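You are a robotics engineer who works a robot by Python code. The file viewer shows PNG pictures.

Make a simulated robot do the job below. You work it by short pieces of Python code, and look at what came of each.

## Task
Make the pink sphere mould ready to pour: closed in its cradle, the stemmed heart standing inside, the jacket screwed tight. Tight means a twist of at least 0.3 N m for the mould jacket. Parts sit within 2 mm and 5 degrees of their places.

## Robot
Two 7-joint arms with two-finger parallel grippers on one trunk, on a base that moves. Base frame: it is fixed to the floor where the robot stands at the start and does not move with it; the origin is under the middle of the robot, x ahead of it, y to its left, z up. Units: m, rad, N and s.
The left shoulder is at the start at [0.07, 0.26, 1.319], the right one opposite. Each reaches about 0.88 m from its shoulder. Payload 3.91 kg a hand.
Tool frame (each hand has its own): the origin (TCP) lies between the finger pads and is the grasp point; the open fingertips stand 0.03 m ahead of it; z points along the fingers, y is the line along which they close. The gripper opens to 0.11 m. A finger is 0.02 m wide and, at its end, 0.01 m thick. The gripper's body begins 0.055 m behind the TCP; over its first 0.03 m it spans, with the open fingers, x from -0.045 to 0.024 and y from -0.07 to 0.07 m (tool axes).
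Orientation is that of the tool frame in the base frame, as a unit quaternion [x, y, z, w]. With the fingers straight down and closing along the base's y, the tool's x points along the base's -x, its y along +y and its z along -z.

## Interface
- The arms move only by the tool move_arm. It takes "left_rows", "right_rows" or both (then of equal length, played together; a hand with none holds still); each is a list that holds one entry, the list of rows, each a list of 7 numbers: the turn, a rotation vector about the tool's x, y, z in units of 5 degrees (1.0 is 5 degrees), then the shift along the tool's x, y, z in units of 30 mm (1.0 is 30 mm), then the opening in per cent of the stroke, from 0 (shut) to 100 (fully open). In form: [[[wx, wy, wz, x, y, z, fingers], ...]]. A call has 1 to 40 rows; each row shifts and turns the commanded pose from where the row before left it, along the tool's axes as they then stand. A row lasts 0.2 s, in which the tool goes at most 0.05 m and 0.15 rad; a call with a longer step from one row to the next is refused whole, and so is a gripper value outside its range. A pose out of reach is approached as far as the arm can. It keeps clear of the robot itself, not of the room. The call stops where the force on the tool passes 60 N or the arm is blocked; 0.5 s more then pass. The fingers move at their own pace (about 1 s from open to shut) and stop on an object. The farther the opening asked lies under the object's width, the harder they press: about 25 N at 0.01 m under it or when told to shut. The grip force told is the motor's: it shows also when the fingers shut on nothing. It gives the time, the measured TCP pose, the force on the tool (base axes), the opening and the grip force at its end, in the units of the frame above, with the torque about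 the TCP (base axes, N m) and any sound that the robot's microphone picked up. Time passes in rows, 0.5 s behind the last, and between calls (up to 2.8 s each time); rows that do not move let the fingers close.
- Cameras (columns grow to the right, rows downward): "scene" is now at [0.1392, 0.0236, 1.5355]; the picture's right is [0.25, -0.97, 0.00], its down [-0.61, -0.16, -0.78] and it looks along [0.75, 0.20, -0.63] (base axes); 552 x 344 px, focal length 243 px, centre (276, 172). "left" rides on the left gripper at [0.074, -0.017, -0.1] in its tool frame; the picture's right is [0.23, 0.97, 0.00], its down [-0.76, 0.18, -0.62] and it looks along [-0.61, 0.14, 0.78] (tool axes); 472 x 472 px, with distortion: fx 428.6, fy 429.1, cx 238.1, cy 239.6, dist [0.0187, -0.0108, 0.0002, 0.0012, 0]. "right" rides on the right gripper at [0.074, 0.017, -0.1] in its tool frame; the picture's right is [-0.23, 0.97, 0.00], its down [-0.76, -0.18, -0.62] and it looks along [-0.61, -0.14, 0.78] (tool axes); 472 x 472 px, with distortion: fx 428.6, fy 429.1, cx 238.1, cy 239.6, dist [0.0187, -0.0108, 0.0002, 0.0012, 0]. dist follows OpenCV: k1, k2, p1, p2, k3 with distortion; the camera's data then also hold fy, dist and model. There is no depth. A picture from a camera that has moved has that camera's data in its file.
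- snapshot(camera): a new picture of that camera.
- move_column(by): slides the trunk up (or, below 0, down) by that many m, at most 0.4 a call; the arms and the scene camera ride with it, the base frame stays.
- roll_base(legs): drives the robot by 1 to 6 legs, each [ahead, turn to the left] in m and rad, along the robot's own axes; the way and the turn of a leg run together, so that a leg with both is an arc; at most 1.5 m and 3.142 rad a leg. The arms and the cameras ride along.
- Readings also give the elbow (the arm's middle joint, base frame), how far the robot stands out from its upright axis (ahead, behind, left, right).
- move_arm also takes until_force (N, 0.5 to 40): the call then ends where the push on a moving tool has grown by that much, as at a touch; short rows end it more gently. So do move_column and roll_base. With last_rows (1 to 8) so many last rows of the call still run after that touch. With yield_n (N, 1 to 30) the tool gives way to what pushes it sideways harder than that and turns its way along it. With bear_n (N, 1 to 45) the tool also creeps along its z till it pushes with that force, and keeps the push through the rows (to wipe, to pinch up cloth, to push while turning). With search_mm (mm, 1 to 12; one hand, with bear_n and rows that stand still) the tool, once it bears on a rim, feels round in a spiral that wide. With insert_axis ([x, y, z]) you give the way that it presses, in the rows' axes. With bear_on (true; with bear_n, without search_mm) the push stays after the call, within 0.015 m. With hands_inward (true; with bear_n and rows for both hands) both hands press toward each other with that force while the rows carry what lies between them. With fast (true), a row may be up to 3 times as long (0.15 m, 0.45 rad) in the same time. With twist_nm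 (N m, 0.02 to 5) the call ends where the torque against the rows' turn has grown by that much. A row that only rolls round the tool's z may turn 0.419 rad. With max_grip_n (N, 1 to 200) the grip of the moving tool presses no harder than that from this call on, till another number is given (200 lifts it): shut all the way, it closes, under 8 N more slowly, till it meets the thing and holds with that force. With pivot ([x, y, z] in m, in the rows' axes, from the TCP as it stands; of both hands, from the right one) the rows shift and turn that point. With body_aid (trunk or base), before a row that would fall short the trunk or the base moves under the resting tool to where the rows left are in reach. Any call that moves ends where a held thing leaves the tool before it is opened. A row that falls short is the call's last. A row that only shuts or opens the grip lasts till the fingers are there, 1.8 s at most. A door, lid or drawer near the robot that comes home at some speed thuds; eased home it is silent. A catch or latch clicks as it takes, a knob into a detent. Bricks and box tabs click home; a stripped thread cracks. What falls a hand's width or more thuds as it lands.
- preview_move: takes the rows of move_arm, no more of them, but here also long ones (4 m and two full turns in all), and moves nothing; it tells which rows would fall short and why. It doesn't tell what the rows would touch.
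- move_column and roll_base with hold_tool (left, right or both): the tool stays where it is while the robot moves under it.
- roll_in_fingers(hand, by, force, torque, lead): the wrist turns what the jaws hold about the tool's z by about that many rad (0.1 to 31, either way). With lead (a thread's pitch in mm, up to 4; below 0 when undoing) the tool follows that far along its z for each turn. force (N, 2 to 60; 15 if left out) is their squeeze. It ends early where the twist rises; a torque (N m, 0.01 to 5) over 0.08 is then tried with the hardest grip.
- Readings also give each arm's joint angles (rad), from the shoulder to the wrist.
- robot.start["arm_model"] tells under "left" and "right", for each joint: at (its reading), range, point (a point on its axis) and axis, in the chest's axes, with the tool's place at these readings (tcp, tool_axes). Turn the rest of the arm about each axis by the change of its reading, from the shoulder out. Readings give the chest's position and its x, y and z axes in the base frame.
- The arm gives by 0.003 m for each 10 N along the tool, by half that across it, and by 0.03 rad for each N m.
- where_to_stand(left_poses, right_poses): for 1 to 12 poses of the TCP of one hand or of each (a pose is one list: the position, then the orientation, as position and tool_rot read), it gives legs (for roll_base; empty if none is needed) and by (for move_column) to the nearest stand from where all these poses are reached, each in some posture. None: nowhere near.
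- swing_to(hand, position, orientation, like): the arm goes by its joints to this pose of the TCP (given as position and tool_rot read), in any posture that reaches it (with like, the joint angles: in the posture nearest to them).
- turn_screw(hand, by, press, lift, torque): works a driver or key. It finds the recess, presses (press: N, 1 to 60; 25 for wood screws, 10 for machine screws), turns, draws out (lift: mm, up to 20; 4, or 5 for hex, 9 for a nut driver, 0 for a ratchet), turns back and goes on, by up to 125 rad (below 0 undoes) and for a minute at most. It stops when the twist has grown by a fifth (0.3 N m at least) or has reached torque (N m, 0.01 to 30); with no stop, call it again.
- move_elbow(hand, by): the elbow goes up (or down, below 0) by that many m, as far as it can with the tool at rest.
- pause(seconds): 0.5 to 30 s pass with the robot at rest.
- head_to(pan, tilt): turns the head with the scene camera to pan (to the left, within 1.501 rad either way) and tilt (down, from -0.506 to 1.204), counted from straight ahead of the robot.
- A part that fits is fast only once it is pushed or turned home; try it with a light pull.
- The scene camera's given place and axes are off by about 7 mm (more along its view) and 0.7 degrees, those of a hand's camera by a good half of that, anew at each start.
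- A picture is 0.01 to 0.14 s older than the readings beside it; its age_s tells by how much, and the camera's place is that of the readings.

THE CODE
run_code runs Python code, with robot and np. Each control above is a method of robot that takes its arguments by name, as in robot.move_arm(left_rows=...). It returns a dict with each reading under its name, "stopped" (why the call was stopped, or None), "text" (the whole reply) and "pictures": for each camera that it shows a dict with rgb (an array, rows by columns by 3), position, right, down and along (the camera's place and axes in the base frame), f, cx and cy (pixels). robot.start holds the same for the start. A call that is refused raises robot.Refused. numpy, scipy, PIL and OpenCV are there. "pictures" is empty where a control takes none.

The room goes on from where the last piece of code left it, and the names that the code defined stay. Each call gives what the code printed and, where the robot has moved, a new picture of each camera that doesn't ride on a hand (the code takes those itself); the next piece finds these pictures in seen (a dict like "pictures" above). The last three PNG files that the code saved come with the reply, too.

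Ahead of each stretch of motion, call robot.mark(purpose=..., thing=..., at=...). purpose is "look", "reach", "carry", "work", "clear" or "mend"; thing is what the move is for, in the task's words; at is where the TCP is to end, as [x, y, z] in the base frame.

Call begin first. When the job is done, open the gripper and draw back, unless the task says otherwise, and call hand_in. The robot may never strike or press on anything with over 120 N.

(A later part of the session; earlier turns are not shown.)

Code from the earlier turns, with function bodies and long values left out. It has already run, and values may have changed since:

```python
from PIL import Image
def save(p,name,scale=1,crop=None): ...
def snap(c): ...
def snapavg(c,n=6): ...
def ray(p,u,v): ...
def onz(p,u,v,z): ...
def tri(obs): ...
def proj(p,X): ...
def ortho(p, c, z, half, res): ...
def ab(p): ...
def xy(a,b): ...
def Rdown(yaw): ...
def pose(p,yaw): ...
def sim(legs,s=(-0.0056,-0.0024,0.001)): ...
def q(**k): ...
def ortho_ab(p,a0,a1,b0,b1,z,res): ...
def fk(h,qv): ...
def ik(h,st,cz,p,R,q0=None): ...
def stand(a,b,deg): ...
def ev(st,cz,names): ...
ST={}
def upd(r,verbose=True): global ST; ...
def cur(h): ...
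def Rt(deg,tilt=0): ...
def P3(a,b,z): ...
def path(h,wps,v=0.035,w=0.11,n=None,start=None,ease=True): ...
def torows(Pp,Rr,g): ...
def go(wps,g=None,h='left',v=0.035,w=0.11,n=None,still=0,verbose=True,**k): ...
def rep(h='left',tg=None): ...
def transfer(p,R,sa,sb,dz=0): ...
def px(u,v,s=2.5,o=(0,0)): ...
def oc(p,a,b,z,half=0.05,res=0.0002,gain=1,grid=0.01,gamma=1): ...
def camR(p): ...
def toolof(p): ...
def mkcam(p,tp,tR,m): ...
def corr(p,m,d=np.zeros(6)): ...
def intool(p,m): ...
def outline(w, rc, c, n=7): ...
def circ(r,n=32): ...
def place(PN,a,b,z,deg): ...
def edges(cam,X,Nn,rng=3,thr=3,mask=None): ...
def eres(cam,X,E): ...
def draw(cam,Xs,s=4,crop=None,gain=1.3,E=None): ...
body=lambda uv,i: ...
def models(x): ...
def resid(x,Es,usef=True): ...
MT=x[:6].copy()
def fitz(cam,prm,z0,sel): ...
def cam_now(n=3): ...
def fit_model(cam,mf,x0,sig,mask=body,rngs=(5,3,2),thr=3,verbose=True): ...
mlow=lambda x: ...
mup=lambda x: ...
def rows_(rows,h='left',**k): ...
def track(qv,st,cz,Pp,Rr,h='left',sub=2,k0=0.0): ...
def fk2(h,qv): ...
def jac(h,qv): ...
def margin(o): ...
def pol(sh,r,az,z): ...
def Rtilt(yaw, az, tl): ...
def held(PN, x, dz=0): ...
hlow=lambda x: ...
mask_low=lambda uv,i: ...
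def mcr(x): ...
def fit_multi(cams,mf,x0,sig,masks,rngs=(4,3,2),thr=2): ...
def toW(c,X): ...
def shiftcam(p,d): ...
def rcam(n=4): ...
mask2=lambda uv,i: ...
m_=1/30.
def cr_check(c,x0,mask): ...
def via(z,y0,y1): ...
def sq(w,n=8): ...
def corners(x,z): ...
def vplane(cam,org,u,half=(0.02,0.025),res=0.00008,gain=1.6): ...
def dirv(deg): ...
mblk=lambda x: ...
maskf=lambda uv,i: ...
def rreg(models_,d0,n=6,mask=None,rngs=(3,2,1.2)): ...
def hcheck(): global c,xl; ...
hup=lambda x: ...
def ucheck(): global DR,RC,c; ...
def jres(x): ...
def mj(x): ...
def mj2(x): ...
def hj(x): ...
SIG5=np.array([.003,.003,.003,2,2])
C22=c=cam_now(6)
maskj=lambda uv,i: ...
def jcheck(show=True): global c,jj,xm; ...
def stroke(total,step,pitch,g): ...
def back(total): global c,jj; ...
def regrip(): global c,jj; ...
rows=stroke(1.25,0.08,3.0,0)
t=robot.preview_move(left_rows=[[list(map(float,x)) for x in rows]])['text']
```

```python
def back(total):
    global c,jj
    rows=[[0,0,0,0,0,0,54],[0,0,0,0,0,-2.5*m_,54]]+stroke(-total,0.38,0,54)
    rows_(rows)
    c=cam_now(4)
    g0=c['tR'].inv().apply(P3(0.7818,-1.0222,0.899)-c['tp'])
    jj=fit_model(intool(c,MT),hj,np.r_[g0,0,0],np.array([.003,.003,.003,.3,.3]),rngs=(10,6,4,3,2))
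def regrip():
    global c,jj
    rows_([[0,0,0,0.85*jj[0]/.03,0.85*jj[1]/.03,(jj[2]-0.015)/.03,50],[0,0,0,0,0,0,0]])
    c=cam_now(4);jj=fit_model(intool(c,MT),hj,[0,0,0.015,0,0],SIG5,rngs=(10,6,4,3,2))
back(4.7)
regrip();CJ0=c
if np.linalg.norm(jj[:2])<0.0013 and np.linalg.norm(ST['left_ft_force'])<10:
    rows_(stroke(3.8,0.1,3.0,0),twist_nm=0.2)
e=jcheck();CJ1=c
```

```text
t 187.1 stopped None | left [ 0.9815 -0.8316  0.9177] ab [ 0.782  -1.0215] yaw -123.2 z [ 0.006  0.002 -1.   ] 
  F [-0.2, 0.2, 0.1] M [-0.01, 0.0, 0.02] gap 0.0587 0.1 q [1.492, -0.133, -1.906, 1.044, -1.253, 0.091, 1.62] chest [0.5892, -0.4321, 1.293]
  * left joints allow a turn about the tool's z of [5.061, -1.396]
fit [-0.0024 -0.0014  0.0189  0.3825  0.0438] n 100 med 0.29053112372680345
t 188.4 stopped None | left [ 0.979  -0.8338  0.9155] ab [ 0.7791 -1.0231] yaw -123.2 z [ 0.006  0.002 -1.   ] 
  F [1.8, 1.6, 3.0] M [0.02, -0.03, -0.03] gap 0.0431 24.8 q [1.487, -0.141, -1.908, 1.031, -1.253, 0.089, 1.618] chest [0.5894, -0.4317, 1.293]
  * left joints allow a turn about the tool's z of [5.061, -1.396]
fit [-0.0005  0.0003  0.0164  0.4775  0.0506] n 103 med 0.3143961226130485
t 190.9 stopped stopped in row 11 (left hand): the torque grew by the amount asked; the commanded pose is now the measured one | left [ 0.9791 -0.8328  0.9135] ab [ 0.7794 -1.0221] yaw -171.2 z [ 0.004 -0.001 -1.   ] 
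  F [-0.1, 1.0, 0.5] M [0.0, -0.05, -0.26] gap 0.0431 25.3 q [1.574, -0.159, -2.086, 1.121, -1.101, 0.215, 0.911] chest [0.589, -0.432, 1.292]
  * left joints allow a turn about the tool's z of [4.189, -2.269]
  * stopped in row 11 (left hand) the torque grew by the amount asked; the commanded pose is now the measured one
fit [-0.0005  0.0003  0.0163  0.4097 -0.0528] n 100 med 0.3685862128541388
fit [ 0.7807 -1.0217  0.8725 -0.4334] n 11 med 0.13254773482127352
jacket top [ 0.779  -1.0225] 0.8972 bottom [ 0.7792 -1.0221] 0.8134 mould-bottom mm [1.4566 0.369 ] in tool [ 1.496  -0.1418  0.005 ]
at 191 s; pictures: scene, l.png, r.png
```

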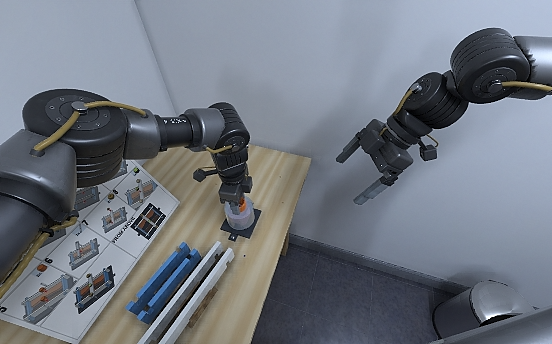

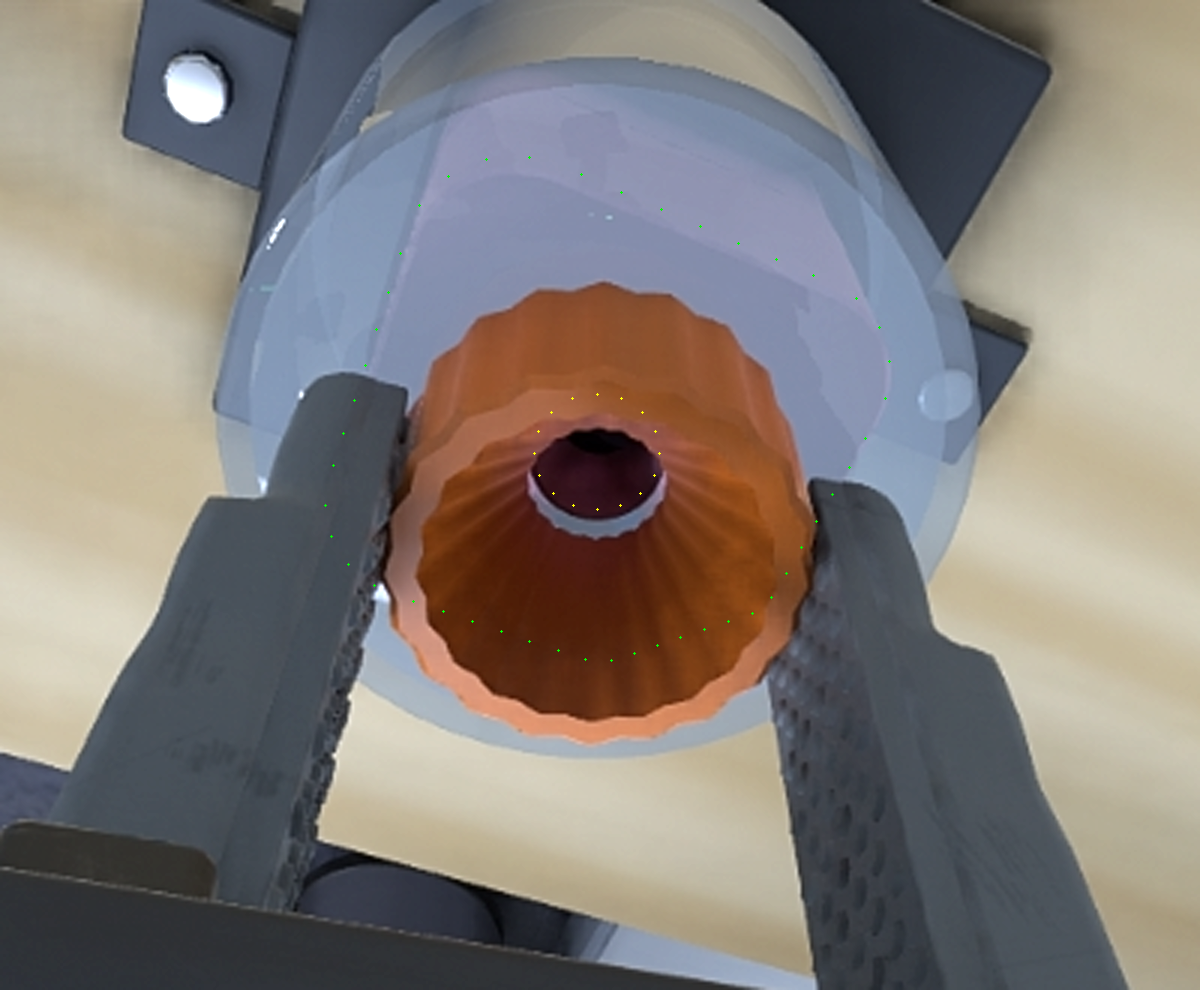

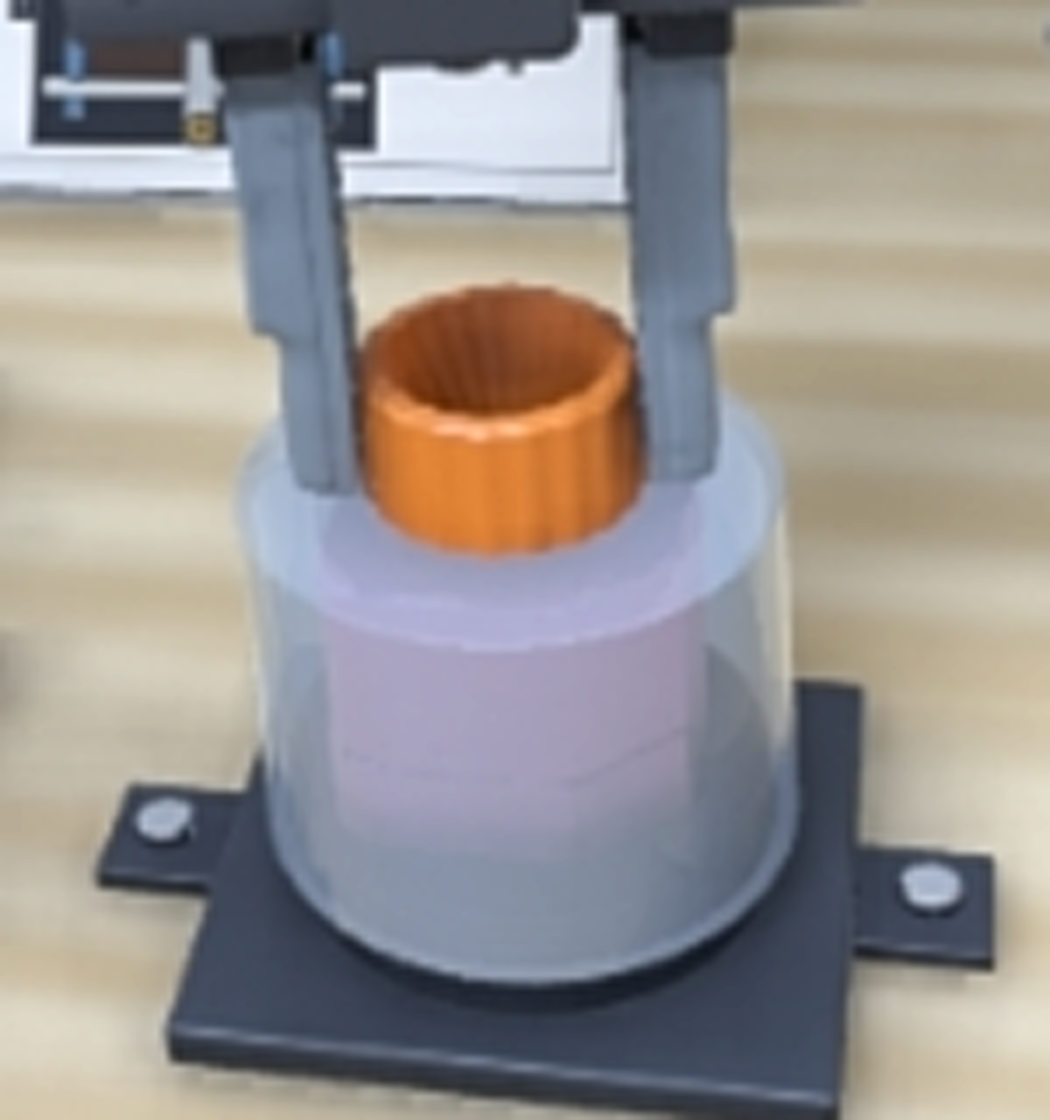

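```python
def tight(a,n=2):
    rows_([[0,0,a/n/np.radians(5),0,0,3*a/n/(2*np.pi)*m_,0]]*n);return ST['left_moment'][2]
mz=tight(0.05)
for i in range(5):
    if mz>=0.45: break
    mz=tight(0.04)
c=cam_now(4)
Image.fromarray(np.hstack([draw(cc,[],3,(130,70,350,270),1.6) for cc in (CJ0,c)])).save('l.png')
```

```text
t 191.6 stopped None | left [ 0.9791 -0.8328  0.9135] ab [ 0.7794 -1.0221] yaw -172.5 z [ 0.005 -0.003 -1.   ] 
  F [-1.5, 2.8, 0.6] M [-0.08, -0.01, 0.27] gap 0.0431 25.1 q [1.576, -0.161, -2.093, 1.115, -1.096, 0.22, 0.887] chest [0.5902, -0.4318, 1.2904]
  * left joints allow a turn about the tool's z of [4.189, -2.269]
t 192.3 stopped None | left [ 0.979  -0.8327  0.9135] ab [ 0.7793 -1.022 ] yaw -174.8 z [ 0.006 -0.001 -1.   ] 
  F [0.5, 5.3, 0.9] M [-0.04, -0.01, 0.33] gap 0.0431 24.7 q [1.58, -0.164, -2.1, 1.117, -1.091, 0.225, 0.852] chest [0.5905, -0.4315, 1.2904]
  * left joints allow a turn about the tool's z of [4.189, -2.443]
t 193.0 stopped None | left [ 0.979  -0.8326  0.9134] ab [ 0.7793 -1.0219] yaw -177.1 z [ 0.004 -0.003 -1.   ] 
  F [0.1, 1.9, 0.1] M [0.02, -0.02, 0.4] gap 0.0431 24.8 q [1.583, -0.162, -2.105, 1.126, -1.084, 0.227, 0.82] chest [0.5907, -0.4321, 1.2904]
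  * left joints allow a turn about the tool's z of [4.014, -2.443]
t 193.7 stopped None | left [ 0.979  -0.8325  0.9134] ab [ 0.7794 -1.0218] yaw -179.2 z [ 0.004 -0.002 -1.   ] 
  F [0.0, 1.4, 3.6] M [-0.01, -0.02, 0.47] gap 0.0431 25.2 q [1.585, -0.164, -2.114, 1.127, -1.077, 0.232, 0.785] chest [0.5903, -0.4319, 1.2904]
  * left joints allow a turn about the tool's z of [4.014, -2.443]
at 194 s; pictures: scene, l.png
```

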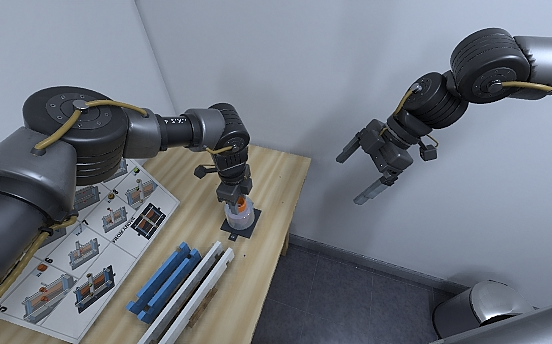

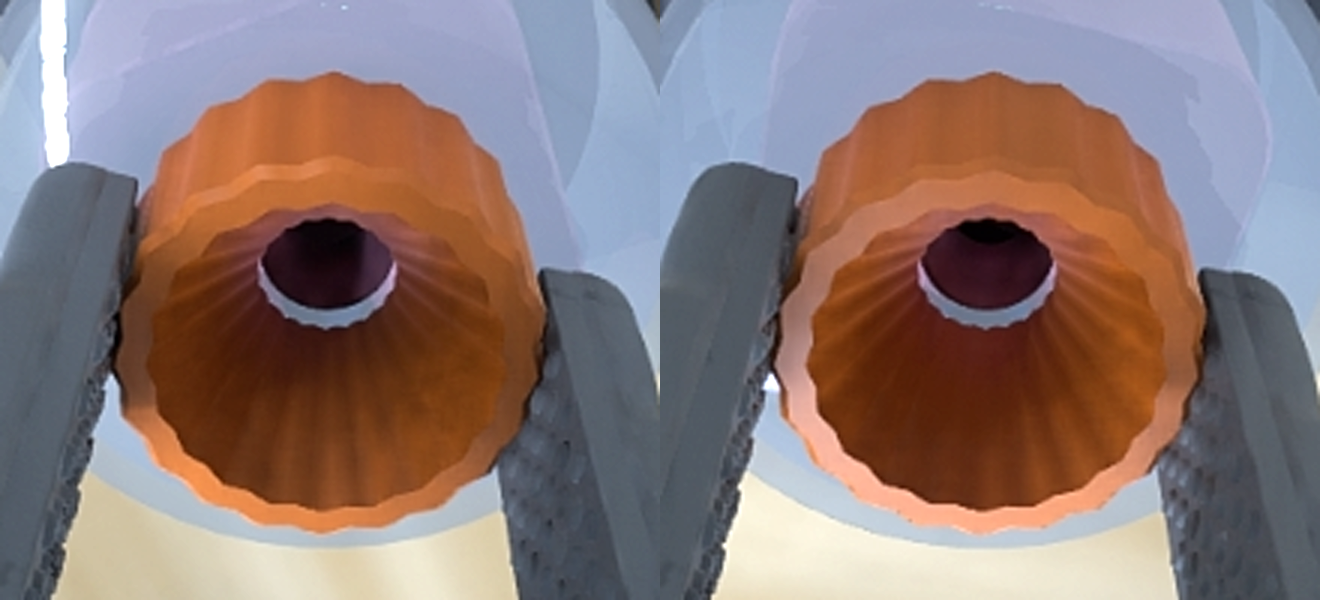

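```python
p,R=cur('left')
w_=[(p+[0,0,0.05],R),(p+np.r_[xy(0.015,0.04),0.10],R)]
rows=[[0,0,0,0,0,0,56.]]+torows(*path('left',w_,v=0.022),(56,90))
t=robot.preview_move(left_rows=[rows])['text'];print(t)
if t.startswith('every'):
    robot.mark(purpose="clear",thing="mould jacket",at=list(map(float,w_[-1][0])))
    rows_(rows)
c=cam_now(5)
g0=c['tR'].inv().apply(P3(0.780,-1.022,0.8975)-c['tp'])
jj=fit_model(intool(c,MT),hj,np.r_[g0,0,0],SIG5,rngs=(8,6,4,3,2));tp_=toW(c,jj[:3]);print(ab(tp_),tp_[2])
save(c,'l.png',2)
Image.fromarray(draw(snapavg('right',6),[],4,(80,40,440,260),1.1)[::-1,::-1]).save('r.png')
save(snapavg('scene',4),'s.png',5,(0,120,320,344))
```

```text
every row is in reach
t 196.2 stopped None | left [ 0.9867 -0.7895  1.0155] ab [ 0.796  -0.9814] yaw -180.2 z [ 0.006 -0.001 -1.   ] 
  F [0.1, 0.0, 0.5] M [0.01, 0.03, -0.01] gap 0.0989 0.0 q [1.791, 0.0, -1.991, 1.478, -1.173, 0.25, 0.904] chest [0.589, -0.431, 1.2893]
  * left joints allow a turn about the tool's z of [4.189, -2.094]
fit [-0.018   0.0394  0.1181  0.337  -0.1858] n 111 med 0.2836972634143336
[ 0.7786 -1.0211] 0.8973977084749668
at 196 s; pictures: scene, l.png, r.png, s.png
```

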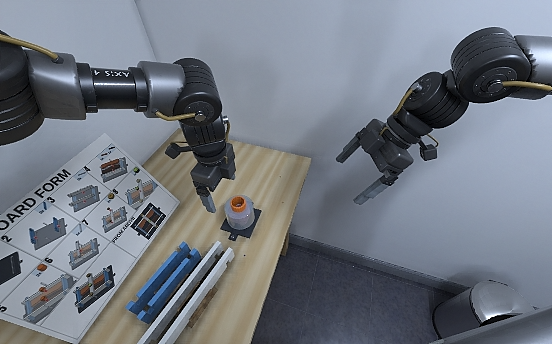

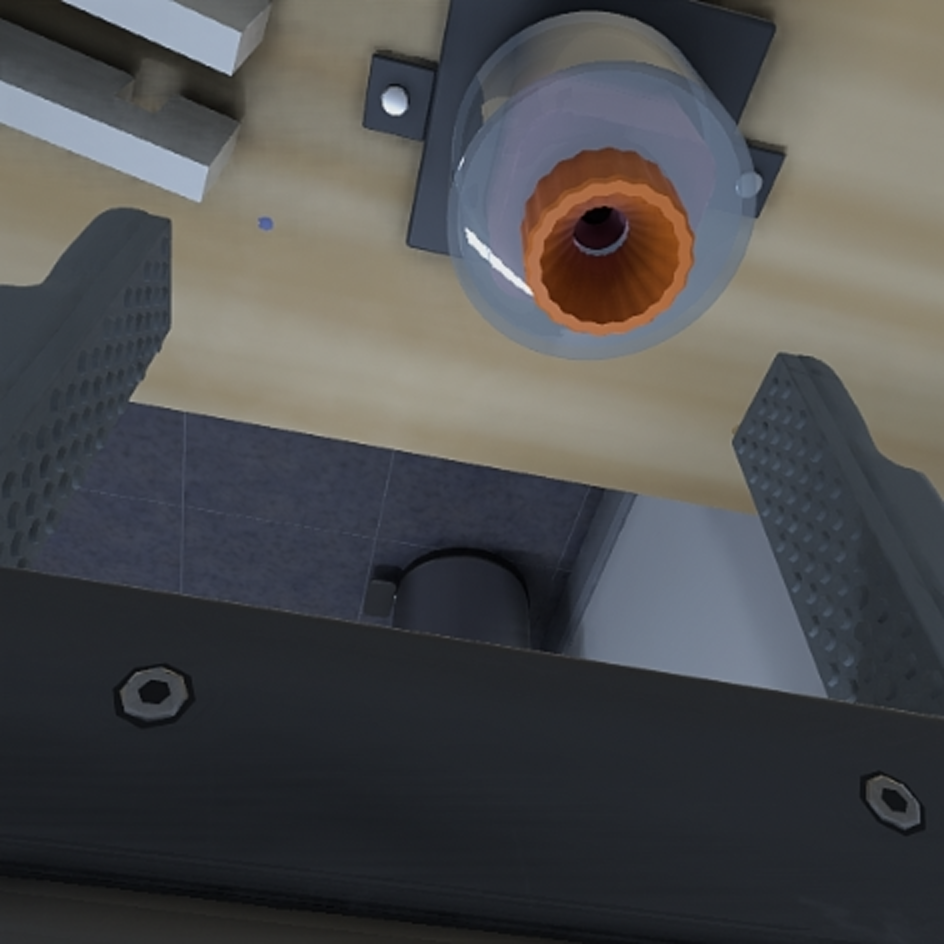

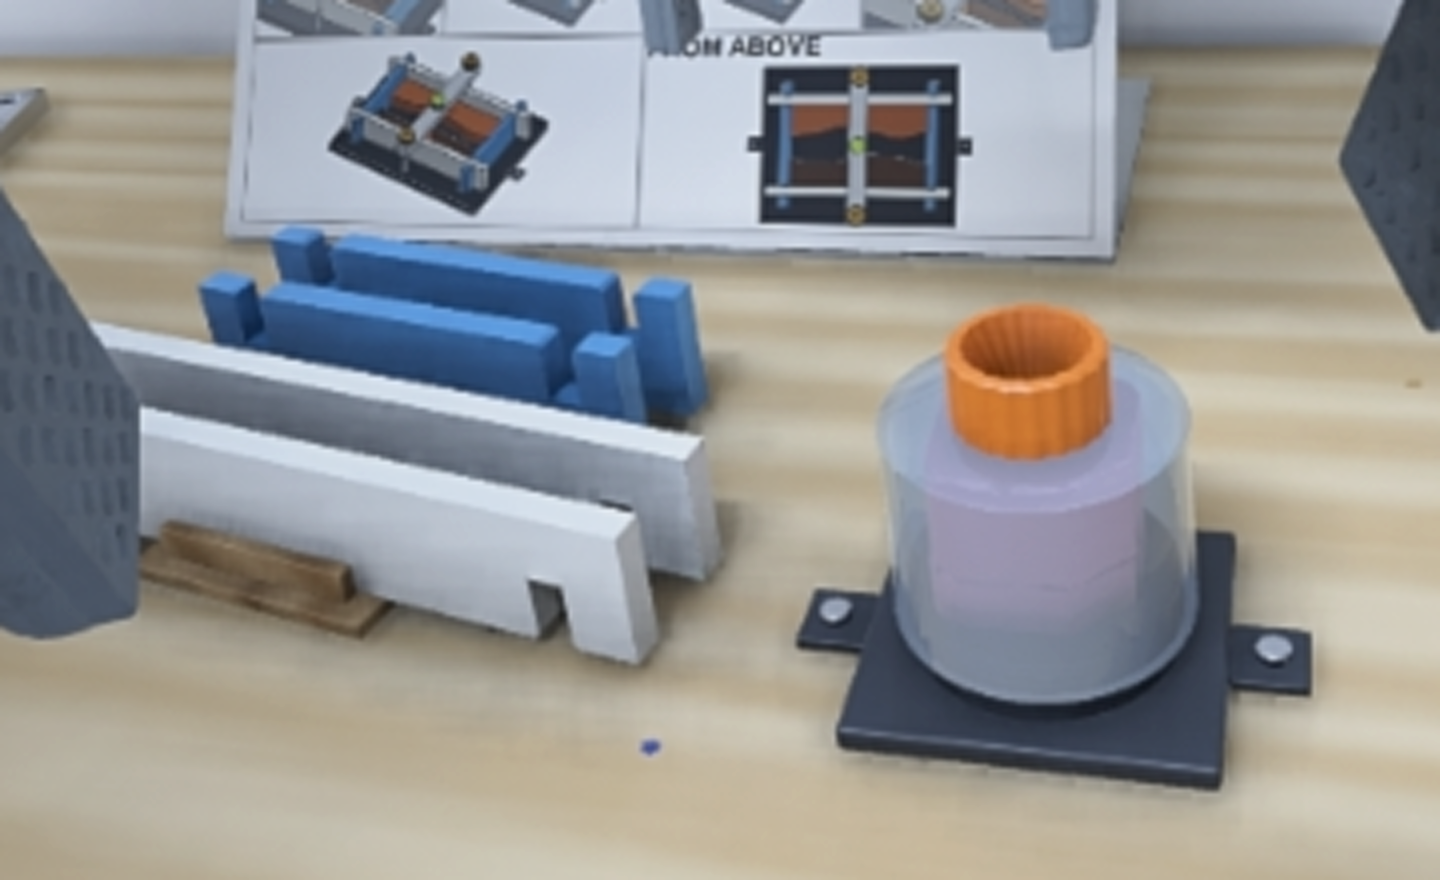

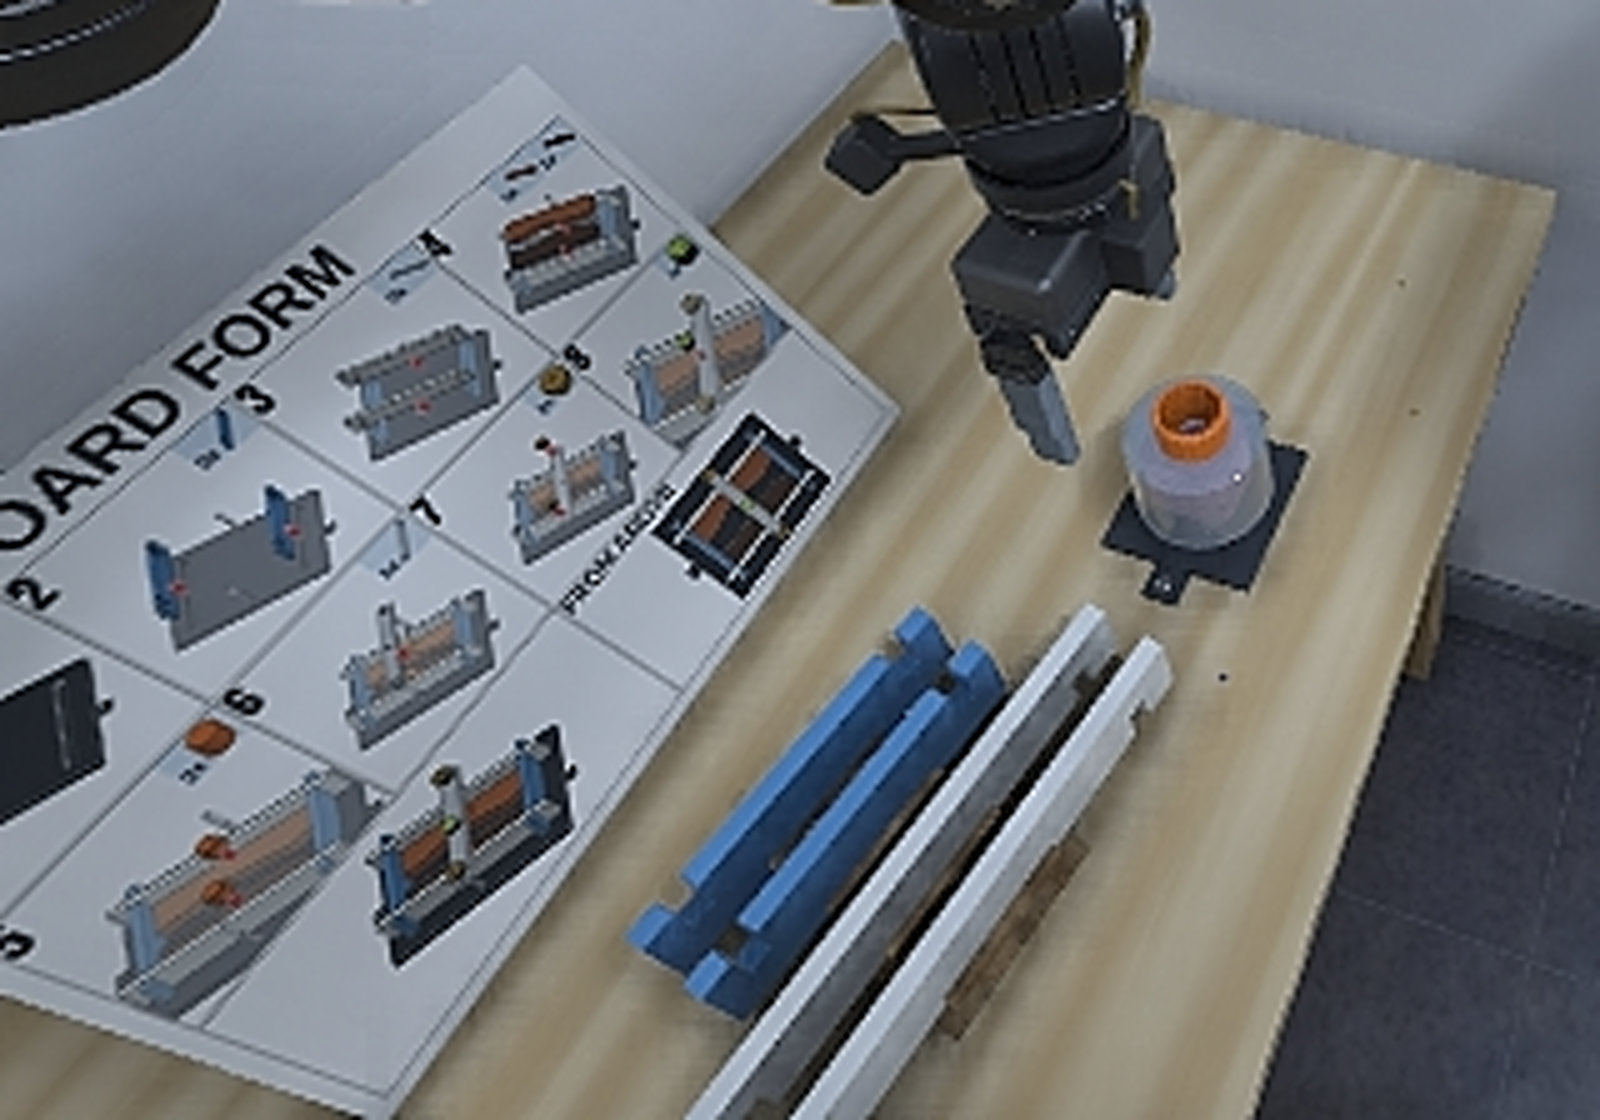

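Request:
hand_in()

```text
Handed in.
```

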